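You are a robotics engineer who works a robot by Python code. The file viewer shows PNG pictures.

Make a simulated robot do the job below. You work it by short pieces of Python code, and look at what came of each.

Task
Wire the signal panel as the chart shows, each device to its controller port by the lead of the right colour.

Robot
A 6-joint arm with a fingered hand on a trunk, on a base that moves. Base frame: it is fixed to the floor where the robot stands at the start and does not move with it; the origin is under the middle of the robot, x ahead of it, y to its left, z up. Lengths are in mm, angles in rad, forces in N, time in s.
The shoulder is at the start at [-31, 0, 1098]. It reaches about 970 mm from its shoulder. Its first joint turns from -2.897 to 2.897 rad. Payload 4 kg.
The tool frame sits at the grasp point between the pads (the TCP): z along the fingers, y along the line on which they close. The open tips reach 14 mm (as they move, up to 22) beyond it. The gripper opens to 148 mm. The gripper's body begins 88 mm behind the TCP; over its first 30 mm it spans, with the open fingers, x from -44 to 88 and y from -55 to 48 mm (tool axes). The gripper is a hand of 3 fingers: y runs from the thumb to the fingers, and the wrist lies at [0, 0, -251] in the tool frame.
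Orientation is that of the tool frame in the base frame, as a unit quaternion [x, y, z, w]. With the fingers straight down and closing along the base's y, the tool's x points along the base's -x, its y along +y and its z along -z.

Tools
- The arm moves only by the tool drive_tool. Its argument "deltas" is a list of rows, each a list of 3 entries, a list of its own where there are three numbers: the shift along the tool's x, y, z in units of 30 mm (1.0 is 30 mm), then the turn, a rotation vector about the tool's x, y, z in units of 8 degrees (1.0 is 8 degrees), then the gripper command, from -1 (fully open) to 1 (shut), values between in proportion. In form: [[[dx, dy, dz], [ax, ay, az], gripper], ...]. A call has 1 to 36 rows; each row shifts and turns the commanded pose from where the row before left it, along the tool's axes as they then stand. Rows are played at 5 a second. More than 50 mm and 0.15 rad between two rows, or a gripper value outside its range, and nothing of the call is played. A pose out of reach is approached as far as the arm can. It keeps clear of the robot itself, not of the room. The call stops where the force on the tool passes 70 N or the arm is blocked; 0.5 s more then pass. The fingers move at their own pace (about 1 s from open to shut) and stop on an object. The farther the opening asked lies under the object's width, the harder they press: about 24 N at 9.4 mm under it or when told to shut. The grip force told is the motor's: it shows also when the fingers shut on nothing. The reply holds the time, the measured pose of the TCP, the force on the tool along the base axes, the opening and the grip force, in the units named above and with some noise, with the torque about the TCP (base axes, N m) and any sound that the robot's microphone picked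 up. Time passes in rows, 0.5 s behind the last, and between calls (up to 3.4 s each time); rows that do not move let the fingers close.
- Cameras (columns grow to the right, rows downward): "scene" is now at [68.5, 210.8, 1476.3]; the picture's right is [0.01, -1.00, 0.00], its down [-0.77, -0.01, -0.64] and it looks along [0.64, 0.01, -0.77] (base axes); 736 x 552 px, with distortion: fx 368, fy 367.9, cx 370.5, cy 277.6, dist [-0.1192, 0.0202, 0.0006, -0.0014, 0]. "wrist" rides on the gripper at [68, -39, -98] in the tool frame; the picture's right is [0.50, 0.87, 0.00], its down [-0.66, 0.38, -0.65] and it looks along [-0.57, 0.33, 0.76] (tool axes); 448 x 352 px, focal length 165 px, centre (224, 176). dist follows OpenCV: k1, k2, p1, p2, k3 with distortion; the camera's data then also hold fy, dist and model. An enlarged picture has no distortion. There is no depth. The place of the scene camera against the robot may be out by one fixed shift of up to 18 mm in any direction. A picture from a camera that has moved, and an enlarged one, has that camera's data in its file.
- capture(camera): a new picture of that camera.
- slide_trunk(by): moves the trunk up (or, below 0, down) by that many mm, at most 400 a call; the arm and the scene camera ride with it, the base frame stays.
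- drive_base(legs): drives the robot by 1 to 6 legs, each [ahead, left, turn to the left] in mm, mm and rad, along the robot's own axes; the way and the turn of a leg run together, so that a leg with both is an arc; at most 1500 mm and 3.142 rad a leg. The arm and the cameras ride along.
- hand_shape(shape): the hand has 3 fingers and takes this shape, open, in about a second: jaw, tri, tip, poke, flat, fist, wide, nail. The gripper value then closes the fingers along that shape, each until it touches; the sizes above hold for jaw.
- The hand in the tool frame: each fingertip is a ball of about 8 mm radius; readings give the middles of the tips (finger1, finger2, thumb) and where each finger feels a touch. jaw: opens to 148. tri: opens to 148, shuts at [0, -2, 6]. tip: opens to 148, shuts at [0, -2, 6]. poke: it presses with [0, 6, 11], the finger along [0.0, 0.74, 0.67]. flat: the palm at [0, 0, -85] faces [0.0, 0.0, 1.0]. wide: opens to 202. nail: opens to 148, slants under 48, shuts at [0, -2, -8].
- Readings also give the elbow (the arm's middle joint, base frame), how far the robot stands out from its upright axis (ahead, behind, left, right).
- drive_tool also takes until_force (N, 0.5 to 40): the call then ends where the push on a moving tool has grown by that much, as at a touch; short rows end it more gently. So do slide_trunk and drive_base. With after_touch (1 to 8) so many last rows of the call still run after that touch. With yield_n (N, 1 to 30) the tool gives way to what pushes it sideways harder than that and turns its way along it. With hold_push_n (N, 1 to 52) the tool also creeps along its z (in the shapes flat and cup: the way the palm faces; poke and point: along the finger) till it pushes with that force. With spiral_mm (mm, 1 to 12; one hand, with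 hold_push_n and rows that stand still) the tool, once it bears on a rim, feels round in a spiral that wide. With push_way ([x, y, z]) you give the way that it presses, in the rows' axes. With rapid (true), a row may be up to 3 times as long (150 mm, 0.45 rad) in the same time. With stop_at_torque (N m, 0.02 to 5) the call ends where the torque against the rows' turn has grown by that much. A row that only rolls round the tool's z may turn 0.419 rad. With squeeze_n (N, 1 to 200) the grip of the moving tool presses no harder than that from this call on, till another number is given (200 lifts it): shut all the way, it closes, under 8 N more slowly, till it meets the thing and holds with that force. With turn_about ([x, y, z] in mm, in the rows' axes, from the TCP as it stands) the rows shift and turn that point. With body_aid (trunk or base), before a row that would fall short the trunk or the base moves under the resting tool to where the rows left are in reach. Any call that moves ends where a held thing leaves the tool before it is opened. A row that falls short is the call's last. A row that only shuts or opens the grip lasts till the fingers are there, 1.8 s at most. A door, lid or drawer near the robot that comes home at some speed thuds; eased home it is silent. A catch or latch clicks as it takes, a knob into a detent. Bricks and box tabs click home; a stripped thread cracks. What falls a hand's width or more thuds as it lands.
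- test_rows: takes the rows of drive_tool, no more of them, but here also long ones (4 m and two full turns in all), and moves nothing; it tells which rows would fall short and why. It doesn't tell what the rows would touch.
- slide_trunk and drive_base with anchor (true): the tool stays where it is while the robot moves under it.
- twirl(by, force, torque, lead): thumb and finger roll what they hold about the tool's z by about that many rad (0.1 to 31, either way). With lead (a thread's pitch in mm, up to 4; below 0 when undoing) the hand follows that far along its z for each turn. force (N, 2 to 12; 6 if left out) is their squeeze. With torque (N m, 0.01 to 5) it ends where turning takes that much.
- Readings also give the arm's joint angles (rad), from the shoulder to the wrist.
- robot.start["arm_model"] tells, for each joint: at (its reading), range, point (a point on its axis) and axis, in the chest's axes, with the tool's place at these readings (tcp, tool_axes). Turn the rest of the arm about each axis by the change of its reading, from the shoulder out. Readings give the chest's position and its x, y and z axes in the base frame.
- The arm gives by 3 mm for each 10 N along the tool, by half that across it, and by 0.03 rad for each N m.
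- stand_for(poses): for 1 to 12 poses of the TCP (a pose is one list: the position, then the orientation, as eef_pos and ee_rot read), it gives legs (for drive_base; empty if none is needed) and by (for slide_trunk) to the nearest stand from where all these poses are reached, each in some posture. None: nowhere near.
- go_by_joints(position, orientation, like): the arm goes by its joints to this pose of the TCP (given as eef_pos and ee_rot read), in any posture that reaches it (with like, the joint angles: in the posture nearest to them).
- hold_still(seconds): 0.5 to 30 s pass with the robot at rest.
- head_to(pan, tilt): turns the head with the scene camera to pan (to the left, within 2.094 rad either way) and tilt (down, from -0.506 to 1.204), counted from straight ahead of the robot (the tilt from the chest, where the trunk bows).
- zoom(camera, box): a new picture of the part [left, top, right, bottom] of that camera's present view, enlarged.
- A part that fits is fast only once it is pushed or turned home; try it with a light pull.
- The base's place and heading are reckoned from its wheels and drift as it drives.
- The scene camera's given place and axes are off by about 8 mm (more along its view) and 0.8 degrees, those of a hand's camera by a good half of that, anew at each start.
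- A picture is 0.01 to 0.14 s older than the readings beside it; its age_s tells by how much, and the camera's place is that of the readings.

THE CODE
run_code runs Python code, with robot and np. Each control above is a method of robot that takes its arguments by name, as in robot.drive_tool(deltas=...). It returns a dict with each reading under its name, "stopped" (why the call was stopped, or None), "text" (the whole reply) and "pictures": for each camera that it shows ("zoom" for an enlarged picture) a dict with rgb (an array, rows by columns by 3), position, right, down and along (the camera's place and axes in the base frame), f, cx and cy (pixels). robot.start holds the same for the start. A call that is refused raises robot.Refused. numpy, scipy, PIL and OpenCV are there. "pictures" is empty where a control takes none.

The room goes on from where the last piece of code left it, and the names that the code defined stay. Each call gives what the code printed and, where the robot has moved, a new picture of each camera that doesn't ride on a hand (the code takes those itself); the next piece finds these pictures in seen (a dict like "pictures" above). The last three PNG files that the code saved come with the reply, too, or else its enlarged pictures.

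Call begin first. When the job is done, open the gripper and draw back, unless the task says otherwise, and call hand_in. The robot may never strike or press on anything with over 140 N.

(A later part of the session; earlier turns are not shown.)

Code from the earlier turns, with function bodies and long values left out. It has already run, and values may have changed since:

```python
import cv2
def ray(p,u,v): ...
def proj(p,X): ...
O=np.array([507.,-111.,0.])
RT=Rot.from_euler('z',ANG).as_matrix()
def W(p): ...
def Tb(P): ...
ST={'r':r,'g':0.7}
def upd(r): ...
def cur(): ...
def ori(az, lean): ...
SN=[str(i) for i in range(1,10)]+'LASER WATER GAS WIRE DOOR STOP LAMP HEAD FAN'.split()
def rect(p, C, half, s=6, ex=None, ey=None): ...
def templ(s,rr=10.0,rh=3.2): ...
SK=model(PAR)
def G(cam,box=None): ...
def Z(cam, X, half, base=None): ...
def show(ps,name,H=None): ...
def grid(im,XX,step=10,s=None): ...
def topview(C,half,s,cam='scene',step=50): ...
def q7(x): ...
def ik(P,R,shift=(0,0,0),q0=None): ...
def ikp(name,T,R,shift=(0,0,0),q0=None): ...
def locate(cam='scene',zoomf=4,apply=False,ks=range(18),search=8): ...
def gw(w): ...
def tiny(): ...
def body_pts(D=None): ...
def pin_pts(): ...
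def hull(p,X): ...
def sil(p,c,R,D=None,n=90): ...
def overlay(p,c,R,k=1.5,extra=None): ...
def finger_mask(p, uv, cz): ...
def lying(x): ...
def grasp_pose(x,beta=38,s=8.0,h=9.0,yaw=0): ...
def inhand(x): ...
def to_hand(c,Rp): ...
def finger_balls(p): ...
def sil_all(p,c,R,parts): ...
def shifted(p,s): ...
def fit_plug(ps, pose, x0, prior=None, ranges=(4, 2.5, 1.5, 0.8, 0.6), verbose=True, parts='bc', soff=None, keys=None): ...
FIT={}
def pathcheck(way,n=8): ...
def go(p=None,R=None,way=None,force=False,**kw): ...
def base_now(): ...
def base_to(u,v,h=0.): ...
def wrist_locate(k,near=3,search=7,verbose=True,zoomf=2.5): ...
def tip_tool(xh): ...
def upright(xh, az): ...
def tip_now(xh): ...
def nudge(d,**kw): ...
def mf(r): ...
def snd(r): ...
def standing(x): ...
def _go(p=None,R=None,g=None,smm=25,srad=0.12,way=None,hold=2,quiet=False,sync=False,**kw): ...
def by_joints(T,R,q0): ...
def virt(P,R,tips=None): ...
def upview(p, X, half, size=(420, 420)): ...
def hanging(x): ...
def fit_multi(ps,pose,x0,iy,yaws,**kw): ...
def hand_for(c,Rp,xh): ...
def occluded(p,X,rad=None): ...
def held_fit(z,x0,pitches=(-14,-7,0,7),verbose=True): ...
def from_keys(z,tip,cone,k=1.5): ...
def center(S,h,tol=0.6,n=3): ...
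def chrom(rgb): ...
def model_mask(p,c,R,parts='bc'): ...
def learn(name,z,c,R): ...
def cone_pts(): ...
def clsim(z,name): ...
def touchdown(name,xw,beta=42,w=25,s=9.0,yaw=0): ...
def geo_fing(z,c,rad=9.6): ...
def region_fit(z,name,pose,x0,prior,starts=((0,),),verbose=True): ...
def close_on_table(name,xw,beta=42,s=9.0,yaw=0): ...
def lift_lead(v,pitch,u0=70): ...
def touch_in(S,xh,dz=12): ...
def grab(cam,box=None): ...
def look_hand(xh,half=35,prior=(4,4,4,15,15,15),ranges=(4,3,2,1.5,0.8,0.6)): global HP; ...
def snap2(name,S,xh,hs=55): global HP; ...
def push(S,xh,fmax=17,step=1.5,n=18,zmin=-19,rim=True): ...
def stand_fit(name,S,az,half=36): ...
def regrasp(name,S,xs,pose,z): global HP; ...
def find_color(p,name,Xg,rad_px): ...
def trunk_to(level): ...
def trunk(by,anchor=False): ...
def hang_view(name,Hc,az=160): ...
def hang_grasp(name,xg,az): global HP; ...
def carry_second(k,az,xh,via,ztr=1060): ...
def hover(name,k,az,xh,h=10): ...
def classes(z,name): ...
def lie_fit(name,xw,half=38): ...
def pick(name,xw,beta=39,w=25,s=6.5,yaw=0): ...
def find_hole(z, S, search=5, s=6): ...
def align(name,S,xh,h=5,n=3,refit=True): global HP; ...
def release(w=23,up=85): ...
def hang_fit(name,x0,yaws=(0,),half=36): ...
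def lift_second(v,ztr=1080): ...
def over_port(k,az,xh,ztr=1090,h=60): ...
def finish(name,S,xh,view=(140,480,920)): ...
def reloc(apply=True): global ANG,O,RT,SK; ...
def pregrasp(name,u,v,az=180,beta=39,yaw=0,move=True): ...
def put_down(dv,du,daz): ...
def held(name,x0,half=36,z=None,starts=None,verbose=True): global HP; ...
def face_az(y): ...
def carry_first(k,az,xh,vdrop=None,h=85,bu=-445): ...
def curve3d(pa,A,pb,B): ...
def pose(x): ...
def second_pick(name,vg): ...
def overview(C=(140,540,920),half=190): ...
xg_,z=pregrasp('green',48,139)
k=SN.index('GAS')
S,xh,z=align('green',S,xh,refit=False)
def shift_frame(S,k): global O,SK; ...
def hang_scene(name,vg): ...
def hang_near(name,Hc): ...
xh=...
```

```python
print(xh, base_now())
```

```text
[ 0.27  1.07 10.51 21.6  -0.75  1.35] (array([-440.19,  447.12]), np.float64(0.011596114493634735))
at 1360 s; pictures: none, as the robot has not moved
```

```python
lift_second(565)
print(ST['r']['fingertips'],ST['r'].get('touch'),mf(ST['r']))
xh,z=held('green',xh)
show([Z('scene',W([120,540,930]),200),overlay(z,*inhand(xh))],'a.png',600)
```

```text
trunk [-244.0, 73.0] [ -91.03  566.42 1079.  ] None
[[13.3, 4.4, 6.7], [-10.8, 4.0, 5.7], [0.4, -10.3, 5.2]] [[8.5, 3.7, 6.1], [-5.7, 4.2, 6.4], [0.0, -5.0, 6.5]] [-0.42 -0.91  0.  ]
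held [-0.1   1.73 11.13 19.07 -0.28  0.17] n 58 inl 0.91 tip [-0.22 -6.22 34.15] contacts [[8.8, 0.7, -5.6], [-5.4, 1.3, -5.4], [0.3, -7.4, -2.3]]
at 1368 s; pictures: scene, a.png
```

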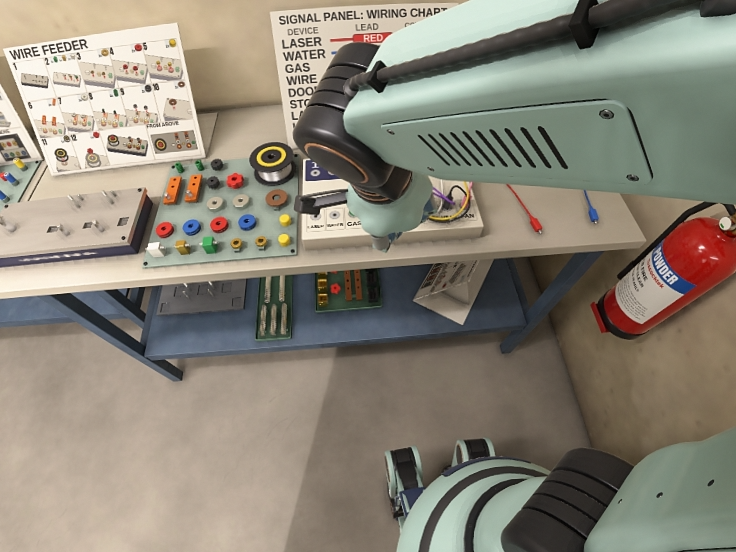

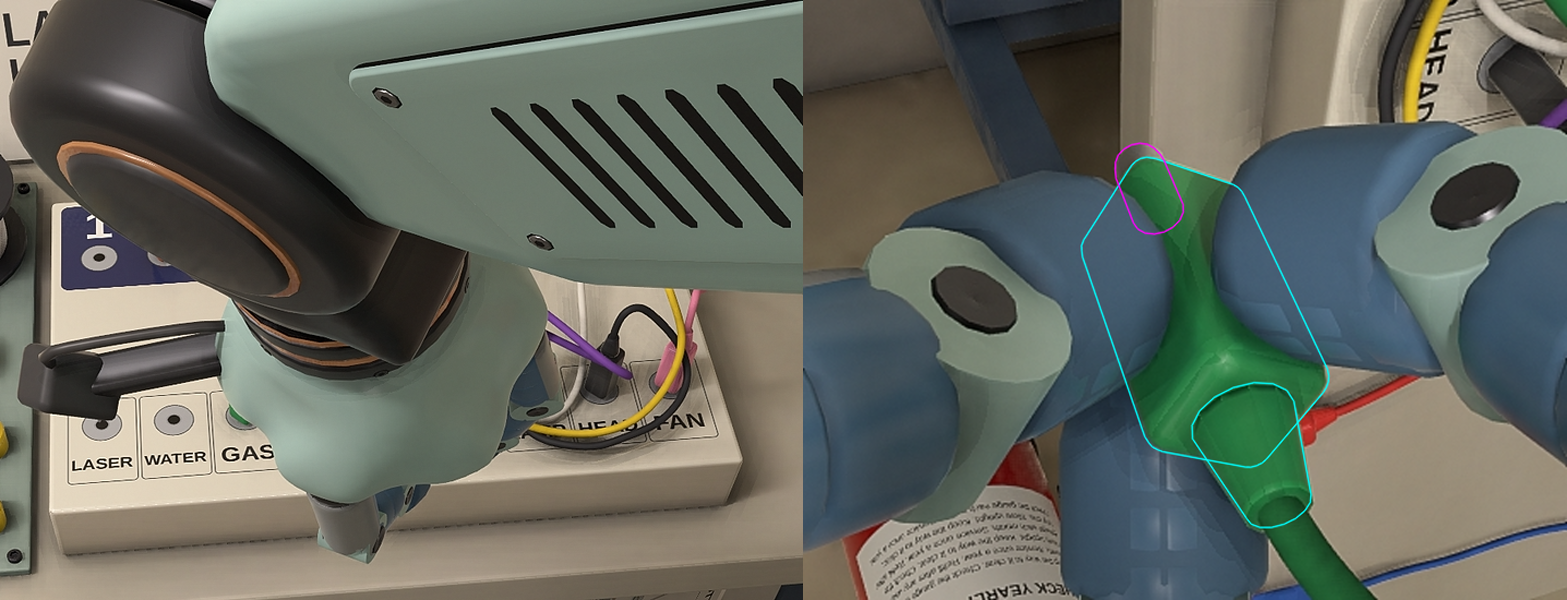

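```python
go(W([-40,560,1130]),ori(160,20),smm=12,quiet=True)
base_to(-335,425)
go(W([70,555,1150]),ori(190,15),smm=12,quiet=True,hold=3)
print(Tb(cur()[0]),mf(ST['r']))
zs=Z('scene',W([170,520,930]),130);zw=Z('wrist',W([170,520,930]),130)
show([zs,zw],'a.png',700)
```

```text
base (array([-335.78,  421.96]), np.float64(0.012596114493634736)) None
[  68.49  555.52 1150.3 ] [-0.02 -0.02 -0.03]
at 1373 s; pictures: scene, a.png
```

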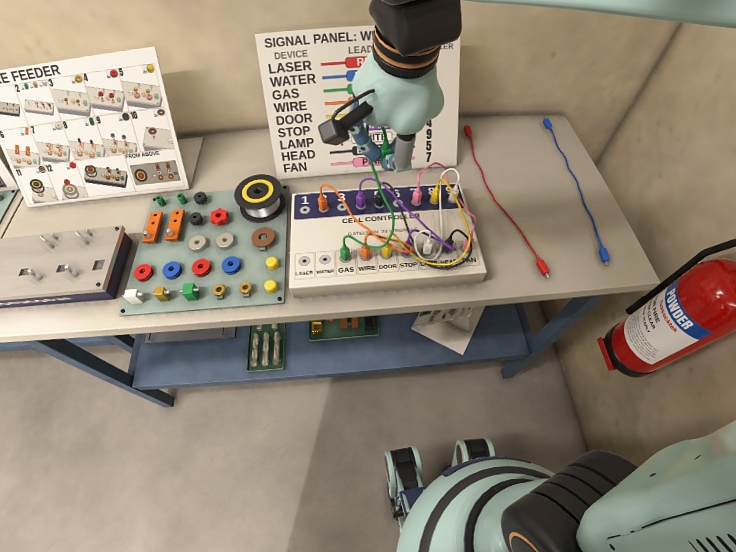

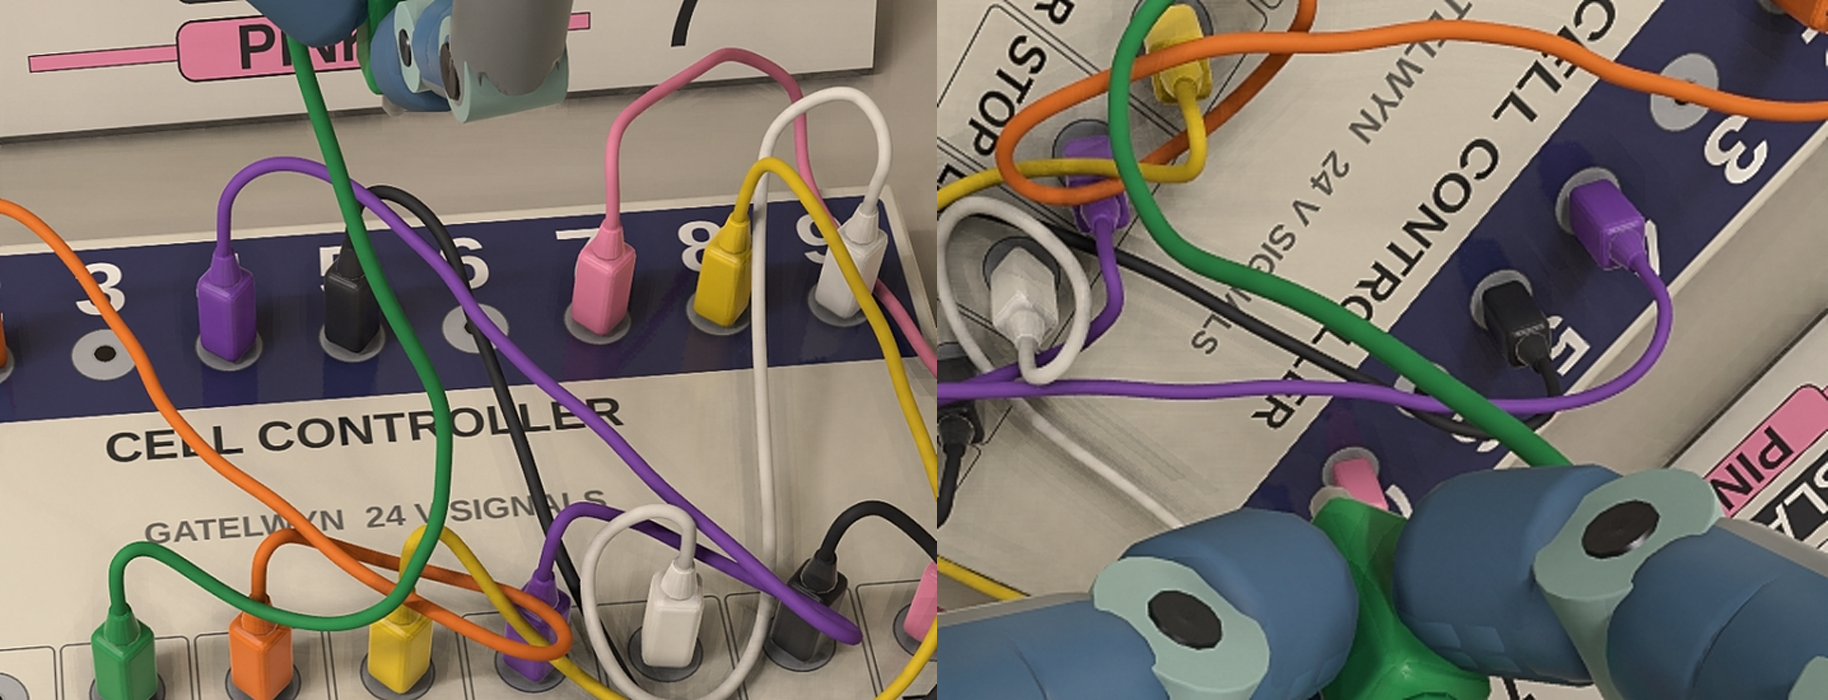

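```python
print(np.asarray(zs['rgb']).shape,np.asarray(zw['rgb']).shape)
for k in (3,4,5,6): print(SN[k],Tb(SK[k]),proj(zs,[SK[k]]),proj(zw,[SK[k]]))
```

```text
(550, 736, 3) (352, 448, 3)
4 [204.9  584.83 902.35] [[182.24 272.2 ]] [[327.14  99.99]]
5 [205.04 547.31 902.35] [[279.35 265.16]] [[283.27 149.3 ]]
6 [205.18 509.8  902.35] [[376.1  258.15]] [[243.43 194.08]]
7 [205.33 472.28 902.35] [[472.49 251.16]] [[207.09 234.92]]
at 1373 s; pictures: none, as the robot has not moved
```

```python
k=SN.index('6')
sA=lambda L:[(round(a/1.2727,1),round(b/1.2727,1)) for a,b in L]
sB=lambda L:[((a-937)/1.9886,b/1.9886) for a,b in L]
print('black');curve3d(zs,sA([(365,195),(385,190),(420,207),(450,245),(475,310),(495,380),(515,450),(540,520)]),zw,sB([(1535,350),(1550,385),(1545,410),(1500,430),(1470,428),(1430,410),(1380,385),(1300,345),(1200,292),(1120,255)]))
print('purple');curve3d(zs,sA([(228,200),(250,170),(285,162),(330,175),(380,215),(430,265),(480,325),(530,378),(600,430),(660,490)]),zw,sB([(1630,250),(1662,290),(1665,330),(1640,370),(1590,395),(1520,405),(1440,403),(1350,392),(1250,387),(1150,388),(1050,390),(940,385)]))
print(Tb(zs['position']),Tb(zw['position']))
```

```text
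black
(286.8, 153.2) [[-10.0, 37.0, 68.0], [-127.0, 50.0, 185.0]]
(302.5, 149.3) [[-15.0, 32.0, 75.0], [-94.0, 42.0, 152.0]]
(330.0, 162.6) [[-10.0, 21.0, 63.0], [-10.0, 21.0, 63.0], [-40.0, 26.0, 93.0]]
(353.6, 192.5) [[42.0, 3.0, -8.0], [-15.0, 13.0, 51.0]]
(373.2, 243.6) [[211.0, -37.0, -223.0], [-37.0, 8.0, 48.0]]
(388.9, 298.6) [[413.0, -89.0, -503.0], [-72.0, 8.0, 59.0], [-72.0, 8.0, 59.0]]
(404.7, 353.6) [[701.0, -167.0, -920.0], [-98.0, 6.0, 61.0]]
(424.3, 408.6) [[1301.0, -337.0, -1793.0], [-122.0, 3.0, 63.0]]
purple
(179.1, 157.1) [[1.0, 74.0, 59.0]]
(196.4, 133.6) [[2.0, 68.0, 69.0]]
(223.9, 127.3) [[9.0, 58.0, 65.0], [9.0, 58.0, 65.0]]
(259.3, 137.5) [[3.0, 45.0, 64.0]]
(298.6, 168.9) [[19.0, 29.0, 31.0]]
(337.9, 208.2) [[64.0, 6.0, -39.0], [-91.0, 29.0, 126.0], [-91.0, 29.0, 126.0]]
(377.2, 255.4) [[171.0, -32.0, -187.0], [171.0, -32.0, -187.0]]
(416.4, 297.0) [[246.0, -72.0, -309.0], [-19.0, -14.0, -1.0], [-19.0, -14.0, -1.0]]
(471.4, 337.9) [[-61.0, -26.0, 22.0]]
(518.6, 385.0) [[-56.0, -48.0, -13.0]]
[-295.92  603.24 1459.04] [   0.31  606.59 1230.87]
at 1373 s; pictures: none, as the robot has not moved
```

```python
reloc()
go(W([110,545,1150]),ori(255,15),smm=12,srad=0.08,quiet=True)
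zw2=Z('wrist',W([170,520,930]),130)
Ri=upright(xh,315)
go(SK[k]+RT@np.array([8,0,150])-Ri@tip_tool(xh)[0],Ri,smm=10,srad=0.08,hold=3)
zw3=Z('wrist',W([190,520,930]),110);zs=Z('scene',W([190,520,960]),130)
show([zw2,zw3,zs],'a.png',420)
```

```text
reloc [0.77 0.62] 6.8 mrad 141 162
T=[ 215.2  506.6 1087.7] F=[-0.1 -0.1 -0.4] w=8.9 q=[-0.04, 0.65, 0.0, 0.87, 0.24, 1.7, -2.31] err=2.0mm 0.3deg  [] []
at 1380 s; pictures: scene, a.png
```

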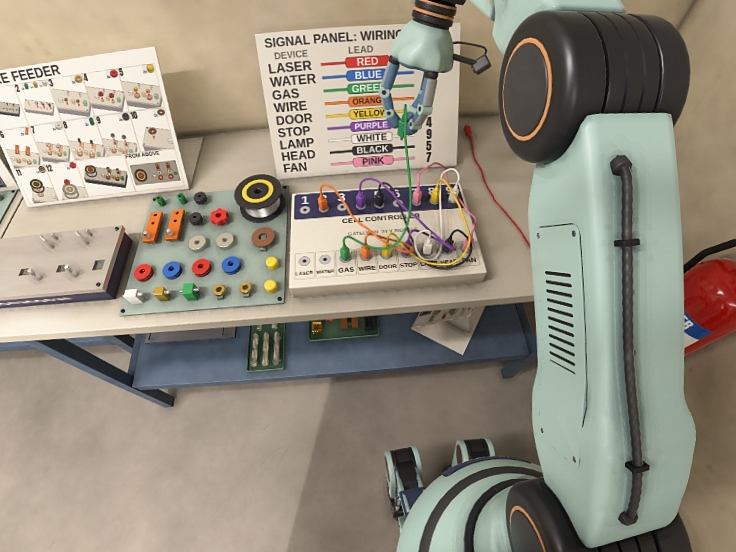

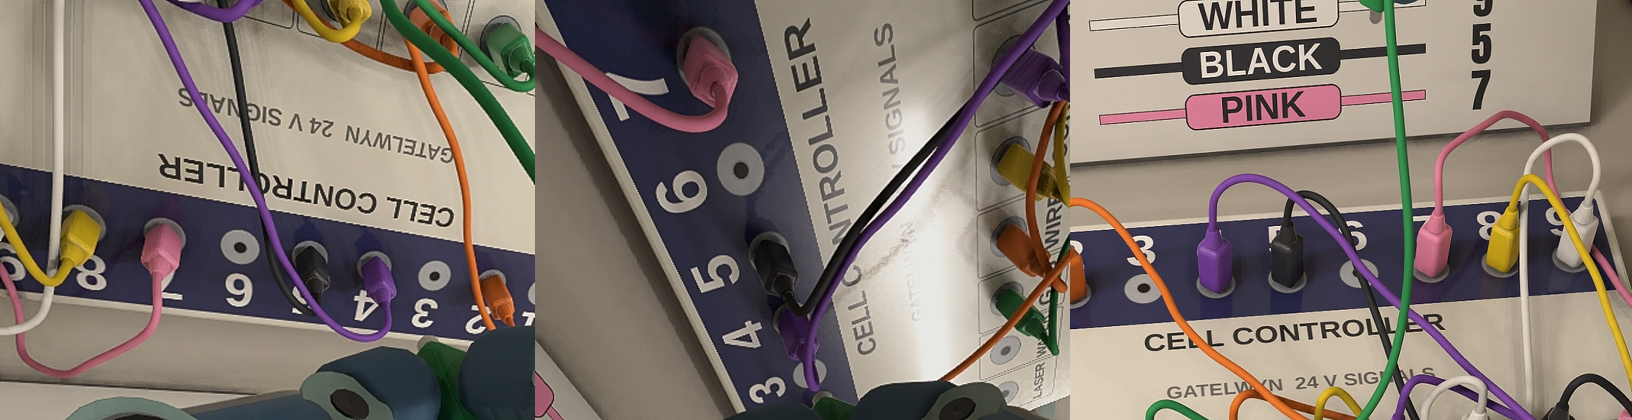

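```python
r=go(SK[k]+RT@np.array([6,-2,60])-Ri@tip_tool(xh)[0],Ri,smm=8,hold=3,until_force=4)
S,xh=hover('green',k,315,xh)
print(mf(ST['r']),ST['r'].get('touch'))
snap2('green',S,xh,70)
```

```text
T=[214.8 503.8 996.3] F=[ 0.1  0.1 -0.3] w=8.9 q=[-0.03, 0.68, 0.0, 1.07, 0.24, 1.47, -2.37] err=0.4mm 0.3deg  [] []
no sockets seen
held [ 0.94  1.8   9.64 16.2  -0.59 -0.97] n 57 inl 0.93 tip [ 0.69 -5.   33.02] contacts [[6.8, 1.7, -5.5], [-7.2, 1.6, -4.6], [-1.0, -6.6, -1.0]]
no sockets seen
[ 0.36  0.04 -0.17] [[8.0, 3.9, 4.5], [-5.4, 4.6, 5.6], [-0.5, -5.2, 7.0]]
at 1389 s; pictures: scene, a.png
```

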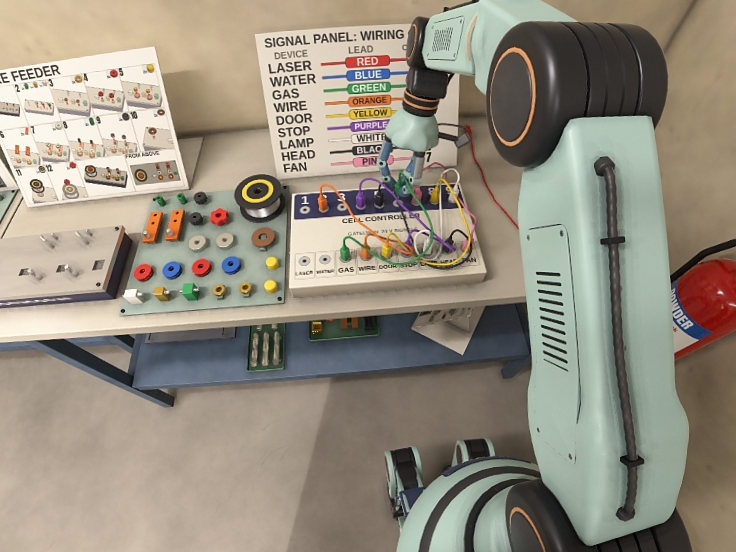

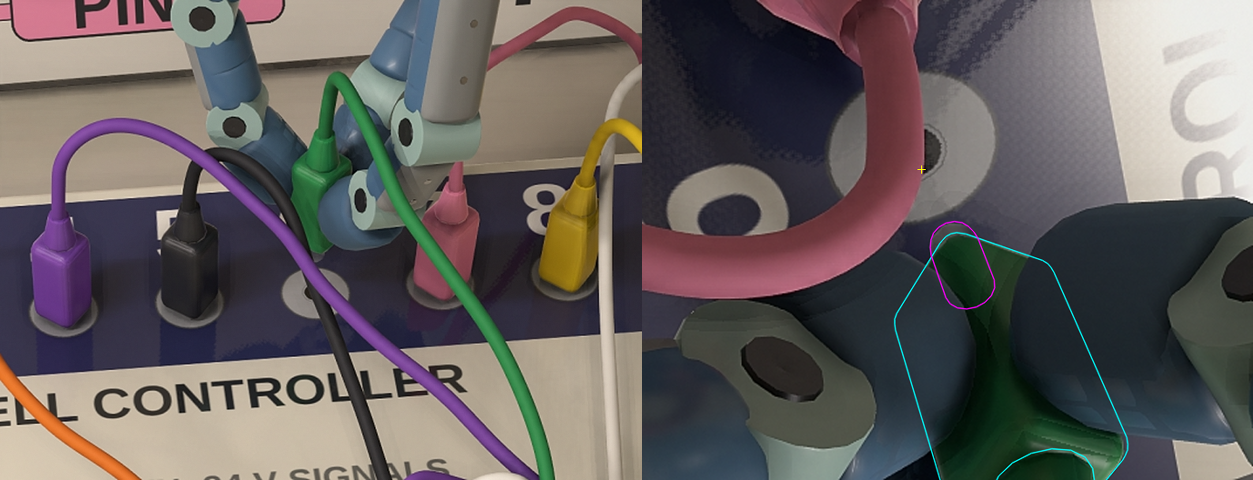

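```python
def ring_fit(z,S,search=6,s=6,show_it=True):
    im,XX=rect(z,S,search+13,s);f=im.astype(np.float32)
    g=cv2.cvtColor(im,cv2.COLOR_RGB2GRAY).astype(np.float32)
    t,m,n=templ(s)
    return im,XX,g,t,n
z=Z('wrist',S+[0,0,3],34)
im,XX,g,t,n=ring_fit(z,S)
print(im.shape,t.shape,n)
show([cv2.resize(im,None,fx=2,fy=2),z],'a.png',456)
```

```text
(229, 229, 3) (139, 139) 69
at 1389 s; pictures: a.png
```

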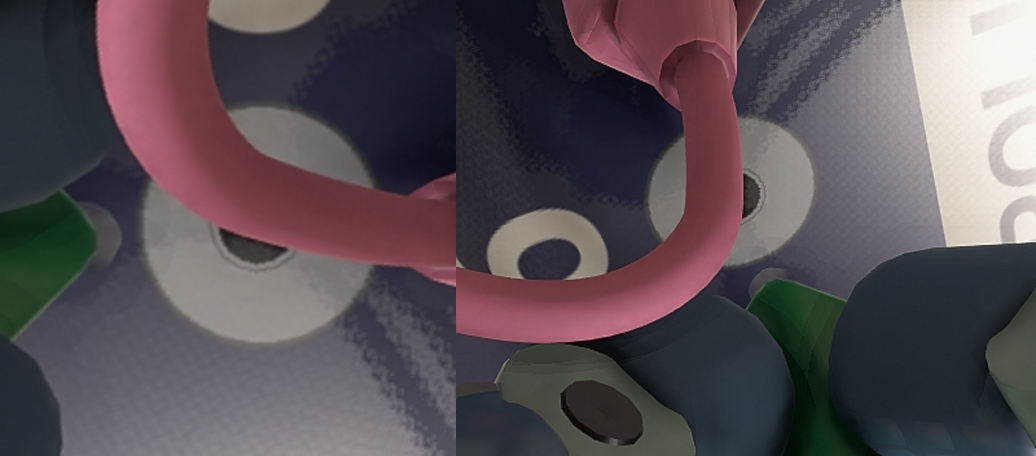

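```python
S=S+RT@np.array([0,-2.35,0])
xh,z=held('green',xh)
upd(robot.hold_still(seconds=0.5));HP=cur()
d=S+[0,0,4]-(HP[0]+HP[1]@tip_tool(xh)[0]);print(RT.T@d)
nudge(d,smm=3,hold=3,quiet=True)
z=Z('wrist',S+[0,0,3],34);im,XX,g,t,n=ring_fit(z,S)
print(RT.T@(tip_now(xh)-S),mf(ST['r']),find_hole(z,S)[1])
HP=(z['tcp'],z['Rt'])
show([cv2.resize(im,None,fx=2,fy=2),overlay(z,*inhand(xh),extra=S)],'a.png',456)
```

```text
held [-0.06  2.37 11.02 16.06  0.19  0.36] n 50 inl 0.94 tip [ 0.02 -4.37 34.42] contacts [[8.3, 0.1, -6.8], [-5.1, 1.1, -6.0], [-0.2, -7.9, -1.9]]
[ 1.74 -2.52 -8.79]
[0.92 2.85 3.89] [-0.    0.08 -0.36] 0.5291622281074524
at 1391 s; pictures: scene, a.png
```

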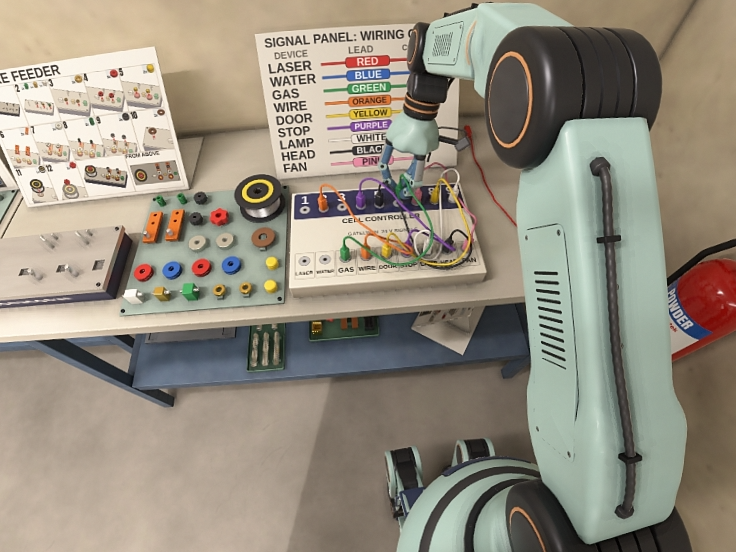

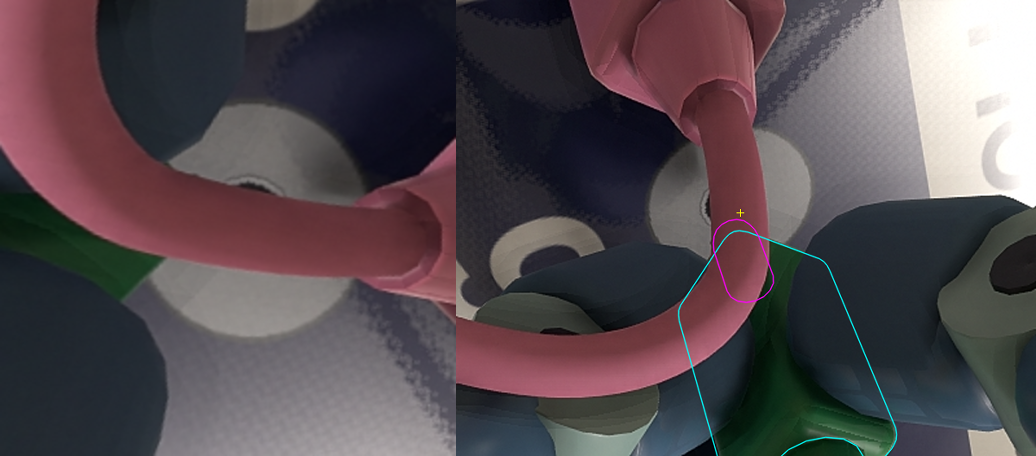

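```python
S=S+RT@np.array([0.5,-1.0,0])
Ri=upright(xh,302)
r=go(S+[0,0,9]-Ri@tip_tool(xh)[0],Ri,smm=3,srad=0.04,hold=3,until_force=4)
S,xh,z=align('green',S,xh,refit=True)
print(RT.T@(S-SK[k]))
snap2('green',S,xh,60)
```

```text
T=[208.2 501.3 946.3] F=[ 0.5 -0.1 -0.3] w=9.9 q=[-0.03, 0.64, 0.0, 1.29, 0.26, 1.2, -2.2] err=0.9mm 0.4deg  [] []
held [ 0.59  2.06 10.17 18.07 -0.77 -0.83] n 50 inl 0.98 tip [ 0.27 -5.49 33.32] contacts [[7.1, 1.3, -5.2], [-6.0, -0.6, -3.7], [0.3, -7.0, -1.9]]
  corr [-0.21  3.74 -4.94] score 0.90
  corr [-0.89 -0.38  0.44] score 0.94
  corr [ 0.05 -0.42  0.4 ] score 0.94
[ 0.   -4.68  0.  ]
at 1396 s; pictures: scene, a.png
```

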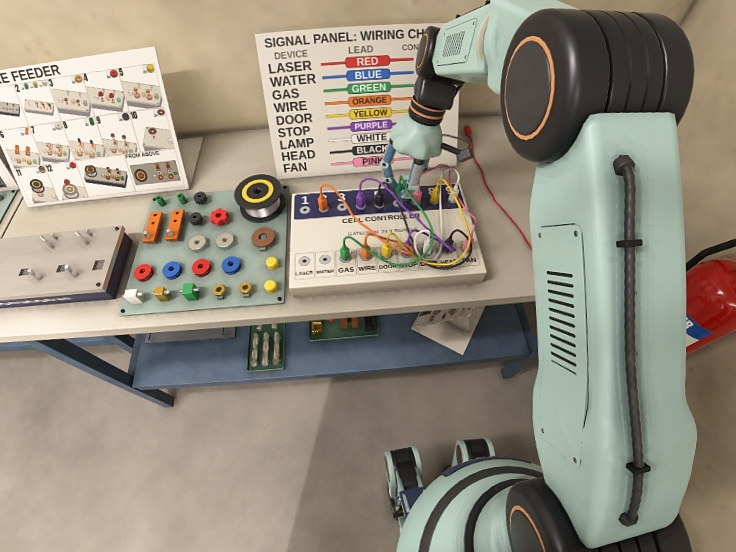

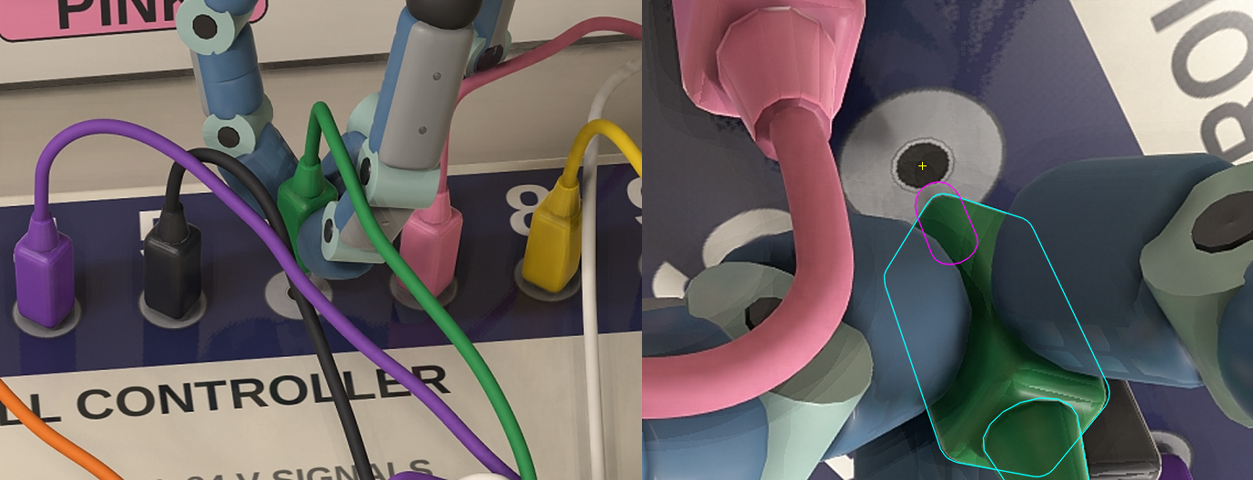

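```python
touch_in(S,xh)
print(ST['r'].get('touch'))
snap2('green',S,xh,60)
```

```text
touch at [-0.74  2.22 -4.1 ] [0.5, 0.8, 0.6] True
[[7.8, 3.7, 5.4], [-6.2, 3.5, 6.6], [-0.2, -4.6, 5.9]]
at 1399 s; pictures: scene, a.png
```

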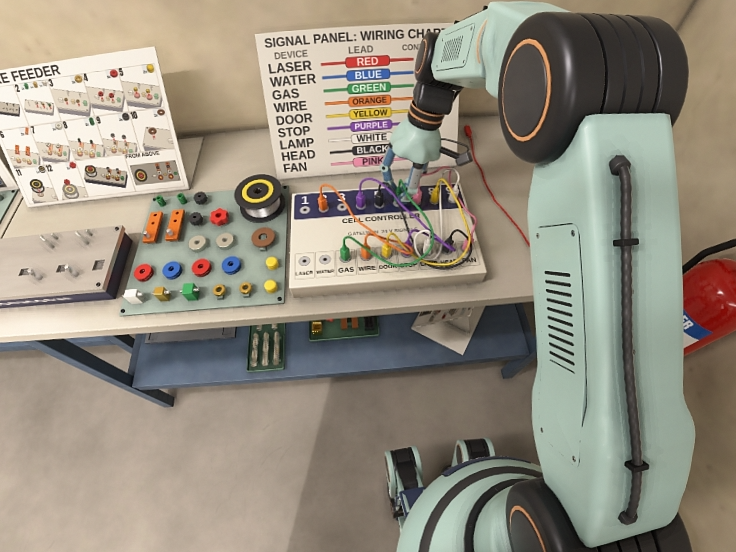

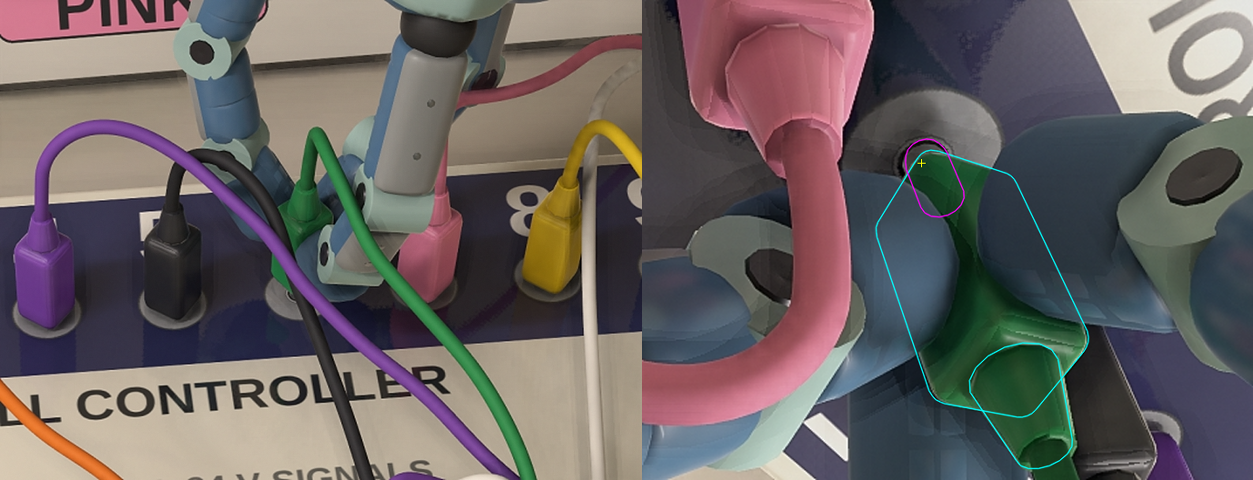

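```python
ok=finish('green',S,xh)
print(ok)
if ok:
    overview();reloc()
```

```text
T=[207.4 505.9 923.5] F=[ 0.6 -0.7  9.2] w=9.7 q=[-0.04, 0.66, 0.0, 1.31, 0.26, 1.16, -2.21] err=4.0mm 0.3deg  ['heard: snap'] []
-4.2:3 -5.1:6 -5.1:6 -6.3:8 -6.8:9 -7.3:11 -10.7:9 -12.4:9* -12.8:11 | tip [  0.5   3.5 -12.8] F [ 1.1 -0.3 11. ] [[13.0, 4.0, 5.5], [-11.4, 3.3, 6.2], [-0.3, -7.8, 3.8]] SNAP
opened [ 0.2 -0.2 -0.4] 23.1 None
True
reloc [ 0.   -0.08] -0.0 mrad 125 144
at 1424 s; pictures: scene, a.png
```

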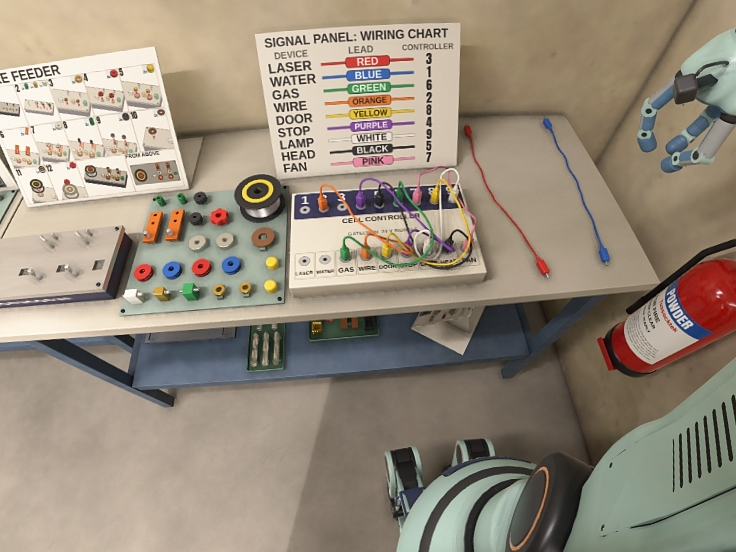

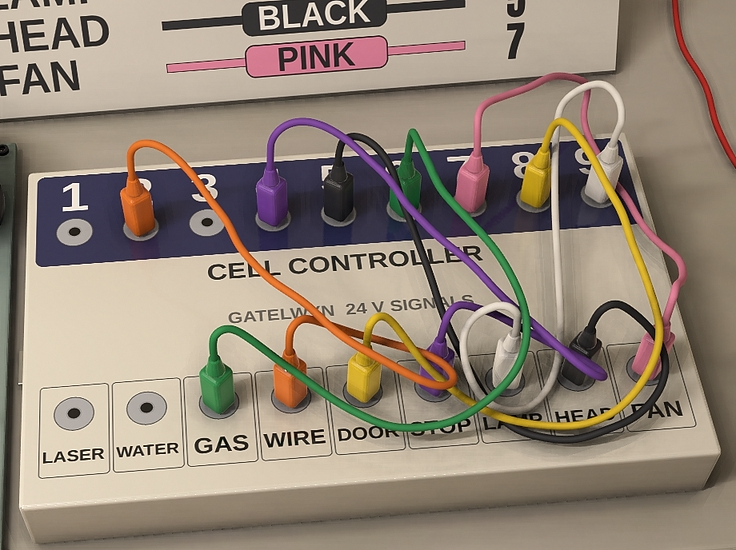

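```python
base_to(-285,295);reloc()
im,z=topview([130,170,868],(170,140),2.5)
show([im],'b.png')
x,z=pregrasp('blue',62,96,az=180)
print(x,FIT)
show([overlay(z,*lying(x))],'a.png',440)
```

```text
base (array([-284.55,  294.86]), np.float64(0.009875862622076237)) None
reloc [-0.58 -1.74] 2.5 mrad 133 148
region [ 59.    94.32 172.41  -0.29] plug mm2 422, bad mm2 33.5
fit [ 58.26  93.99 171.    -1.41] pts [99] inl 1.00 med 0.08
[ 58.26  93.99 171.    -1.41] {'inl': 1.0, 'n': 99, 'soff': array([], dtype=float64), 'cover': np.float64(422.0520821648091), 'bad': np.float64(33.490061140971115), 'cost': np.float64(-346.6333240327711)}
at 1431 s; pictures: scene, b.png, a.png
```

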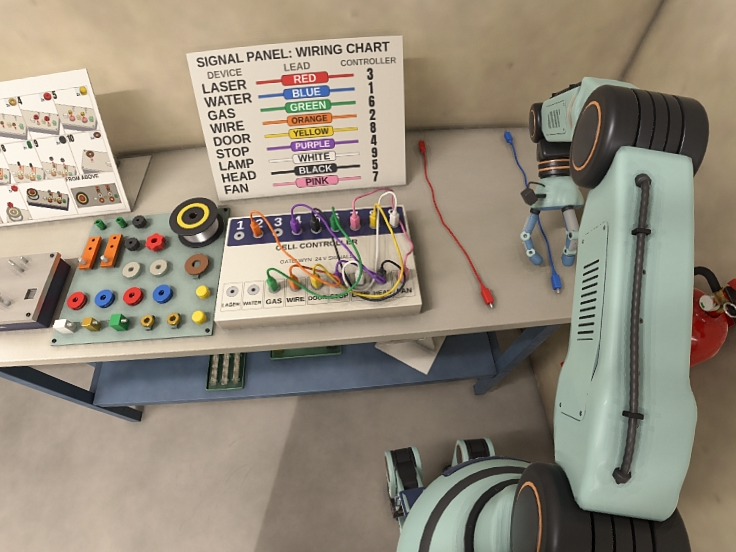

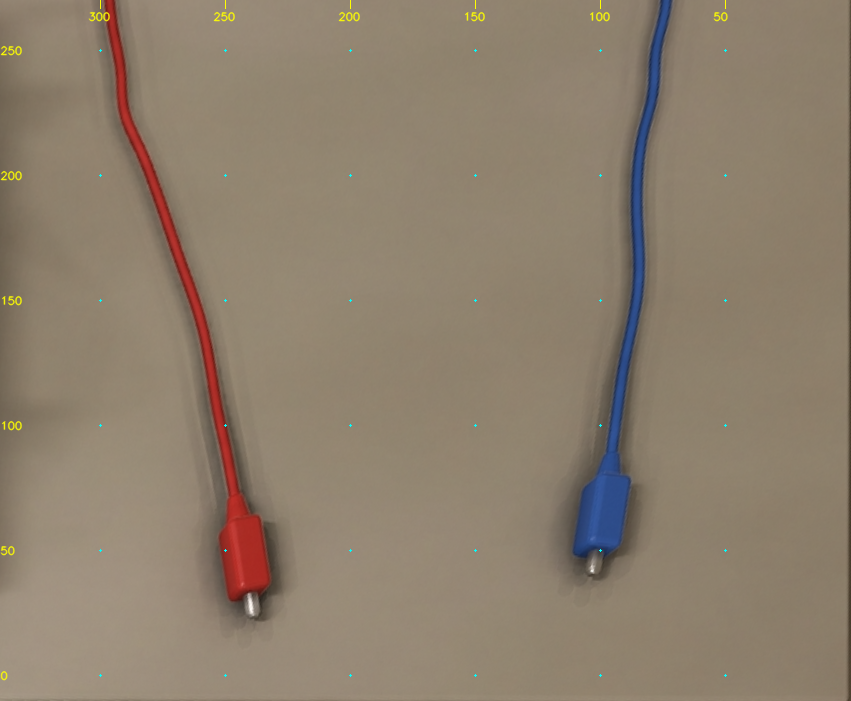

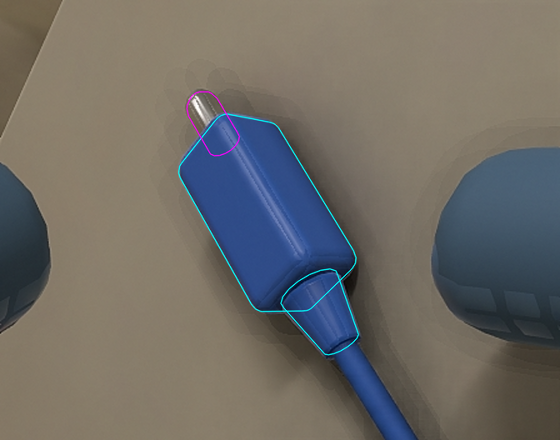

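```python
learn('blue',z,*lying(x))
xh,z=pick('blue',x)
```

```text
colour blue [-0.41  0.53  4.55] [0.06 0.04 0.18]
fit [ 60.1   93.95 170.74  -0.69] pts [76] inl 0.99 med 0.07
  corr [0.55 2.4  0.  ]
tips [array([ 66.9, 110.2, 867.3]), array([ 62.5,  80.1, 867.7]), array([ 48.3,  97.3, 888.2])] [[17.9, 15.3, 10.9], [-16.5, 14.4, 10.6], None]
[ 0.01 -0.69  3.29] [[12.5, 5.8, 5.5], [-12.7, 5.5, 4.7], [0.0, -6.6, 5.8]] [[7.4, 7.1, 4.0], [-7.2, 6.1, 5.4], [0.3, -2.3, 8.1]]
[[12.5, 5.8, 5.5], [-12.7, 5.5, 4.7], [-0.3, -5.4, 4.2]] [[8.5, 6.7, 5.3], [-5.6, 5.9, 4.9], [-0.5, -0.3, 7.5]]
held [ 0.09  5.58 11.54 34.26 -0.63  0.24] n 58 inl 0.95 tip [-0.18 -8.12 31.66] contacts [[8.5, -2.2, -6.2], [-5.5, -3.1, -5.9], [-0.4, -6.7, -0.3]]
at 1445 s; pictures: scene, a.png
```

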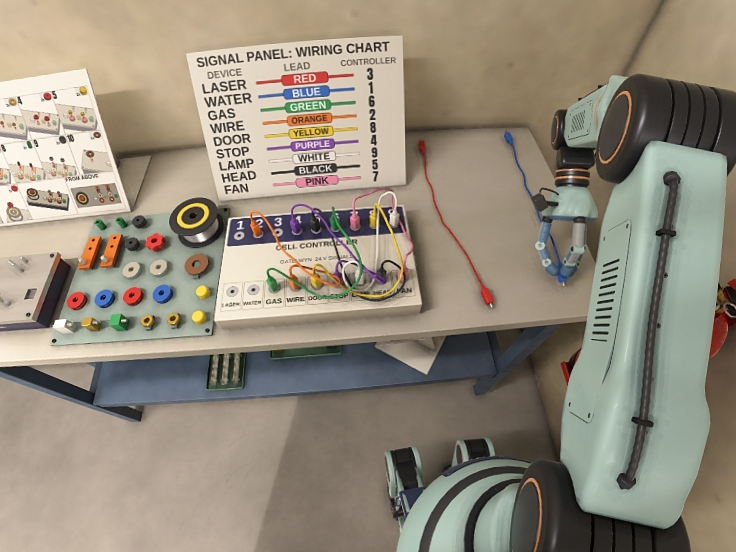

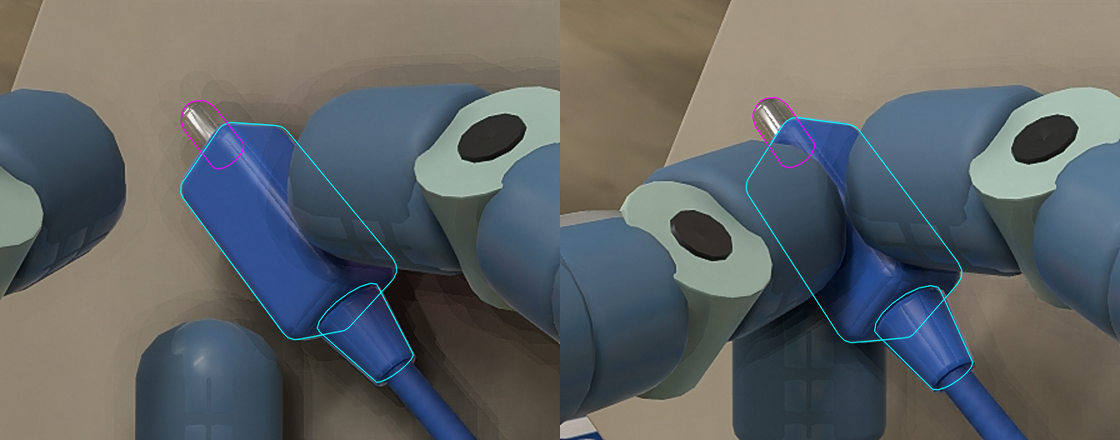

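```python
v=94
go(way=[(W([110,v,1040]),ori(180,-20)),(W([160,v,1190]),ori(180,10)),(W([175,v,1330]),ori(170,30))],smm=14,srad=0.07,hold=4)
i1=G('scene')
k=SN.index('WATER');vs=Tb(SK[k])[1];print(vs)
carry_first(k,135,xh,vdrop=vs-2)
xh,z=held('blue',xh)
show([i1,overlay(z,*inhand(xh))],'a.png',440)
```

```text
T=[ 174.6   93.6 1330.9] F=[-0.3 -0.1 -0.3] w=7.5 q=[0.56, -0.04, 0.0, 1.32, 0.28, 1.24, -0.38] err=1.0mm 0.2deg  [] []
659.3912207542267
base (array([-446.31,  297.9 ]), np.float64(0.001392486206448218)) None
base (array([-443.53,  488.76]), np.float64(0.004392486206448221)) None
T=[  73.1  668.1 1017. ] F=[-0.2  0.3 -0.5] w=7.8 q=[-0.57, 0.4, 0.0, 1.66, -0.84, 0.98, 1.85] err=1.5mm 0.2deg  [] []
held [-0.06  6.24 11.73 32.08  1.07  0.18] n 55 inl 0.98 tip [ 0.4  -6.69 32.36] contacts [[7.6, -3.6, -5.0], [-6.8, -3.3, -5.5], [-0.0, -7.5, -2.2]]
at 1476 s; pictures: scene, a.png
```

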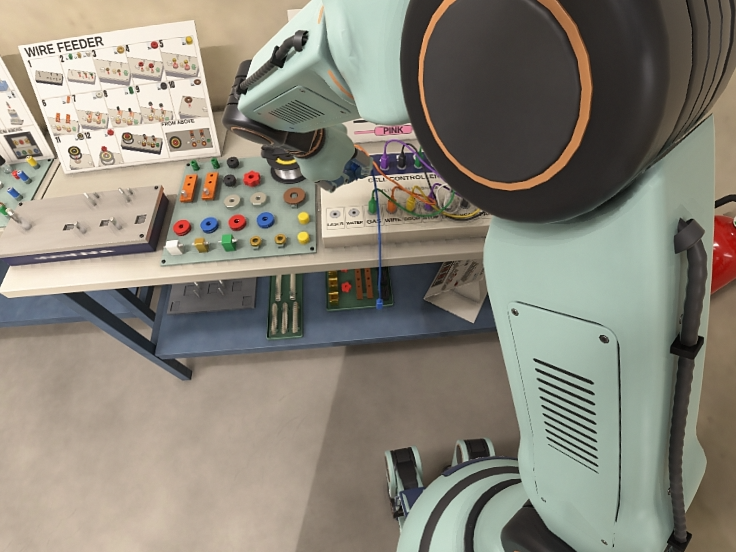

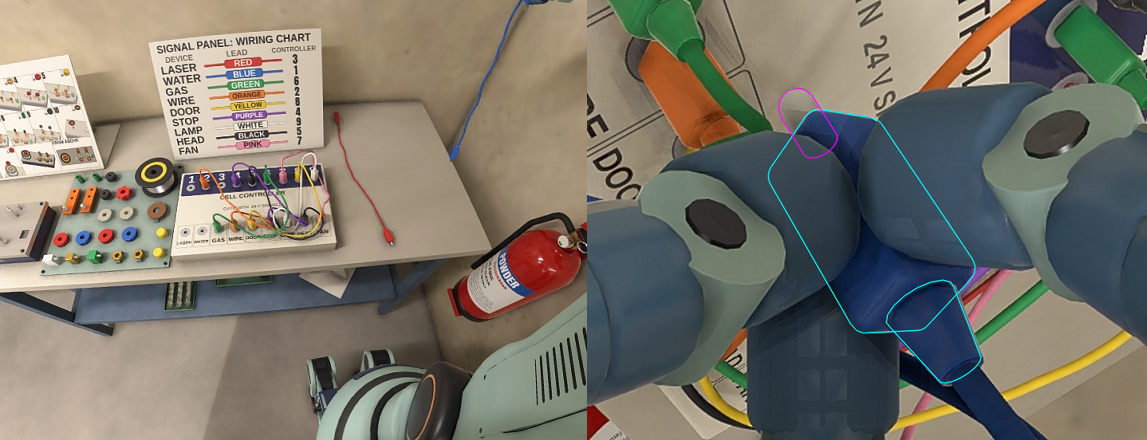

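```python
S,xh=hover('blue',k,135,xh,h=10)
S,xh,z=align('blue',S,xh,refit=False)
print(RT.T@(S-SK[k]))
snap2('blue',S,xh)
```

```text
sockets ['3', 'LASER', 'WATER'] shift [-2.3   6.35 -0.75] yaw -0.0 mrad rms 0.15
held [ 0.05  6.12 11.44 32.1   0.9   0.24] n 56 inl 0.98 tip [ 0.44 -6.82 32.07] contacts [[7.5, -2.8, -5.8], [-6.3, -2.9, -6.1], [0.5, -6.0, -1.0]]
sockets ['1', '3', 'LASER', 'WATER'] shift [-0.38  7.35 -1.26] yaw 3.0 mrad rms 0.23
  corr [ 0.25  0.74 -7.96] score 0.96
  corr [0.02 1.48 1.77] score 0.93
  corr [ 0.15 -0.96 -0.33] score 0.94
[-1.21  7.35 -1.26]
at 1485 s; pictures: scene, a.png
```

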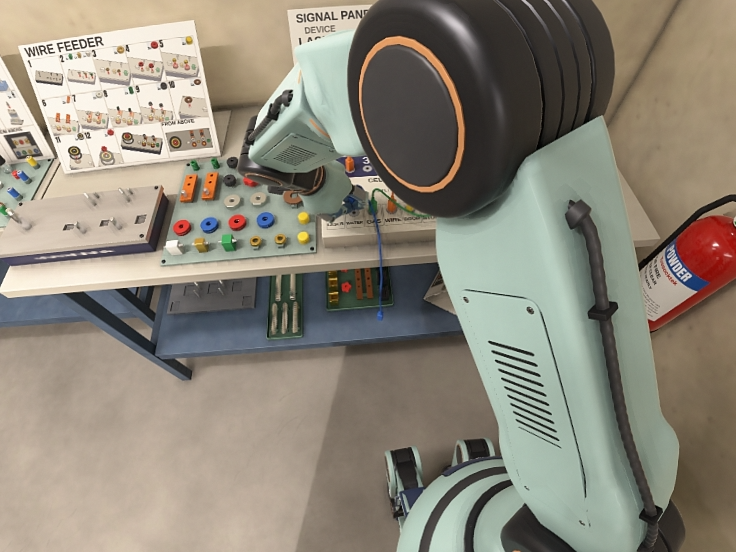

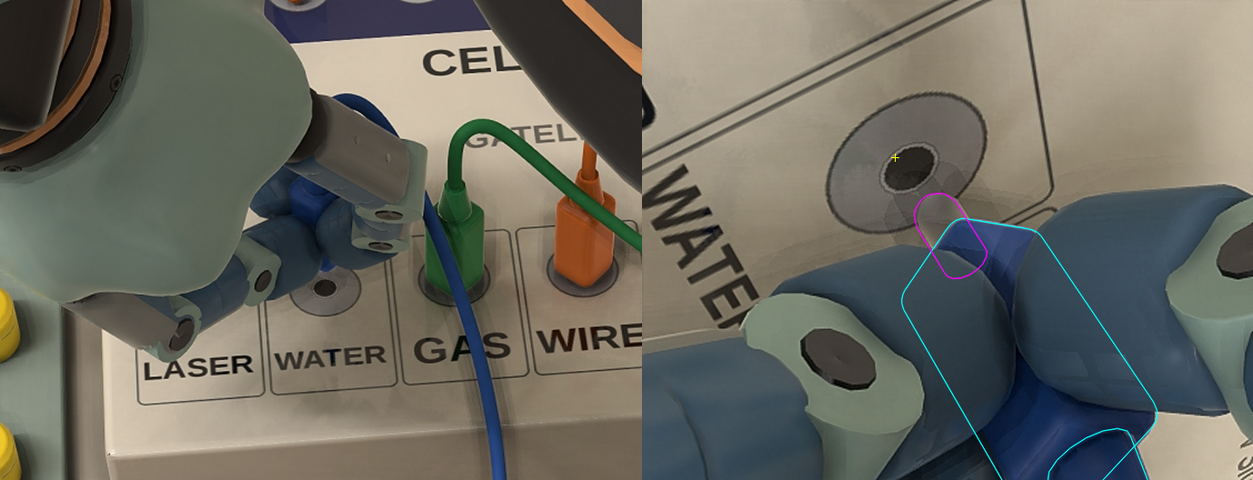

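```python
S,xh,z=align('blue',S,xh,refit=False)
touch_in(S,xh)
snap2('blue',S,xh)
```

```text
corr [ 0.49 -1.04 -1.29] score 0.94
  corr [-0.31  1.24  1.57] score 0.92
  corr [-0.34 -0.45  0.02] score 0.93
touch at [-1.54  0.97 -2.23] [-0.2, 0.1, -0.2] True
at 1490 s; pictures: scene, a.png
```

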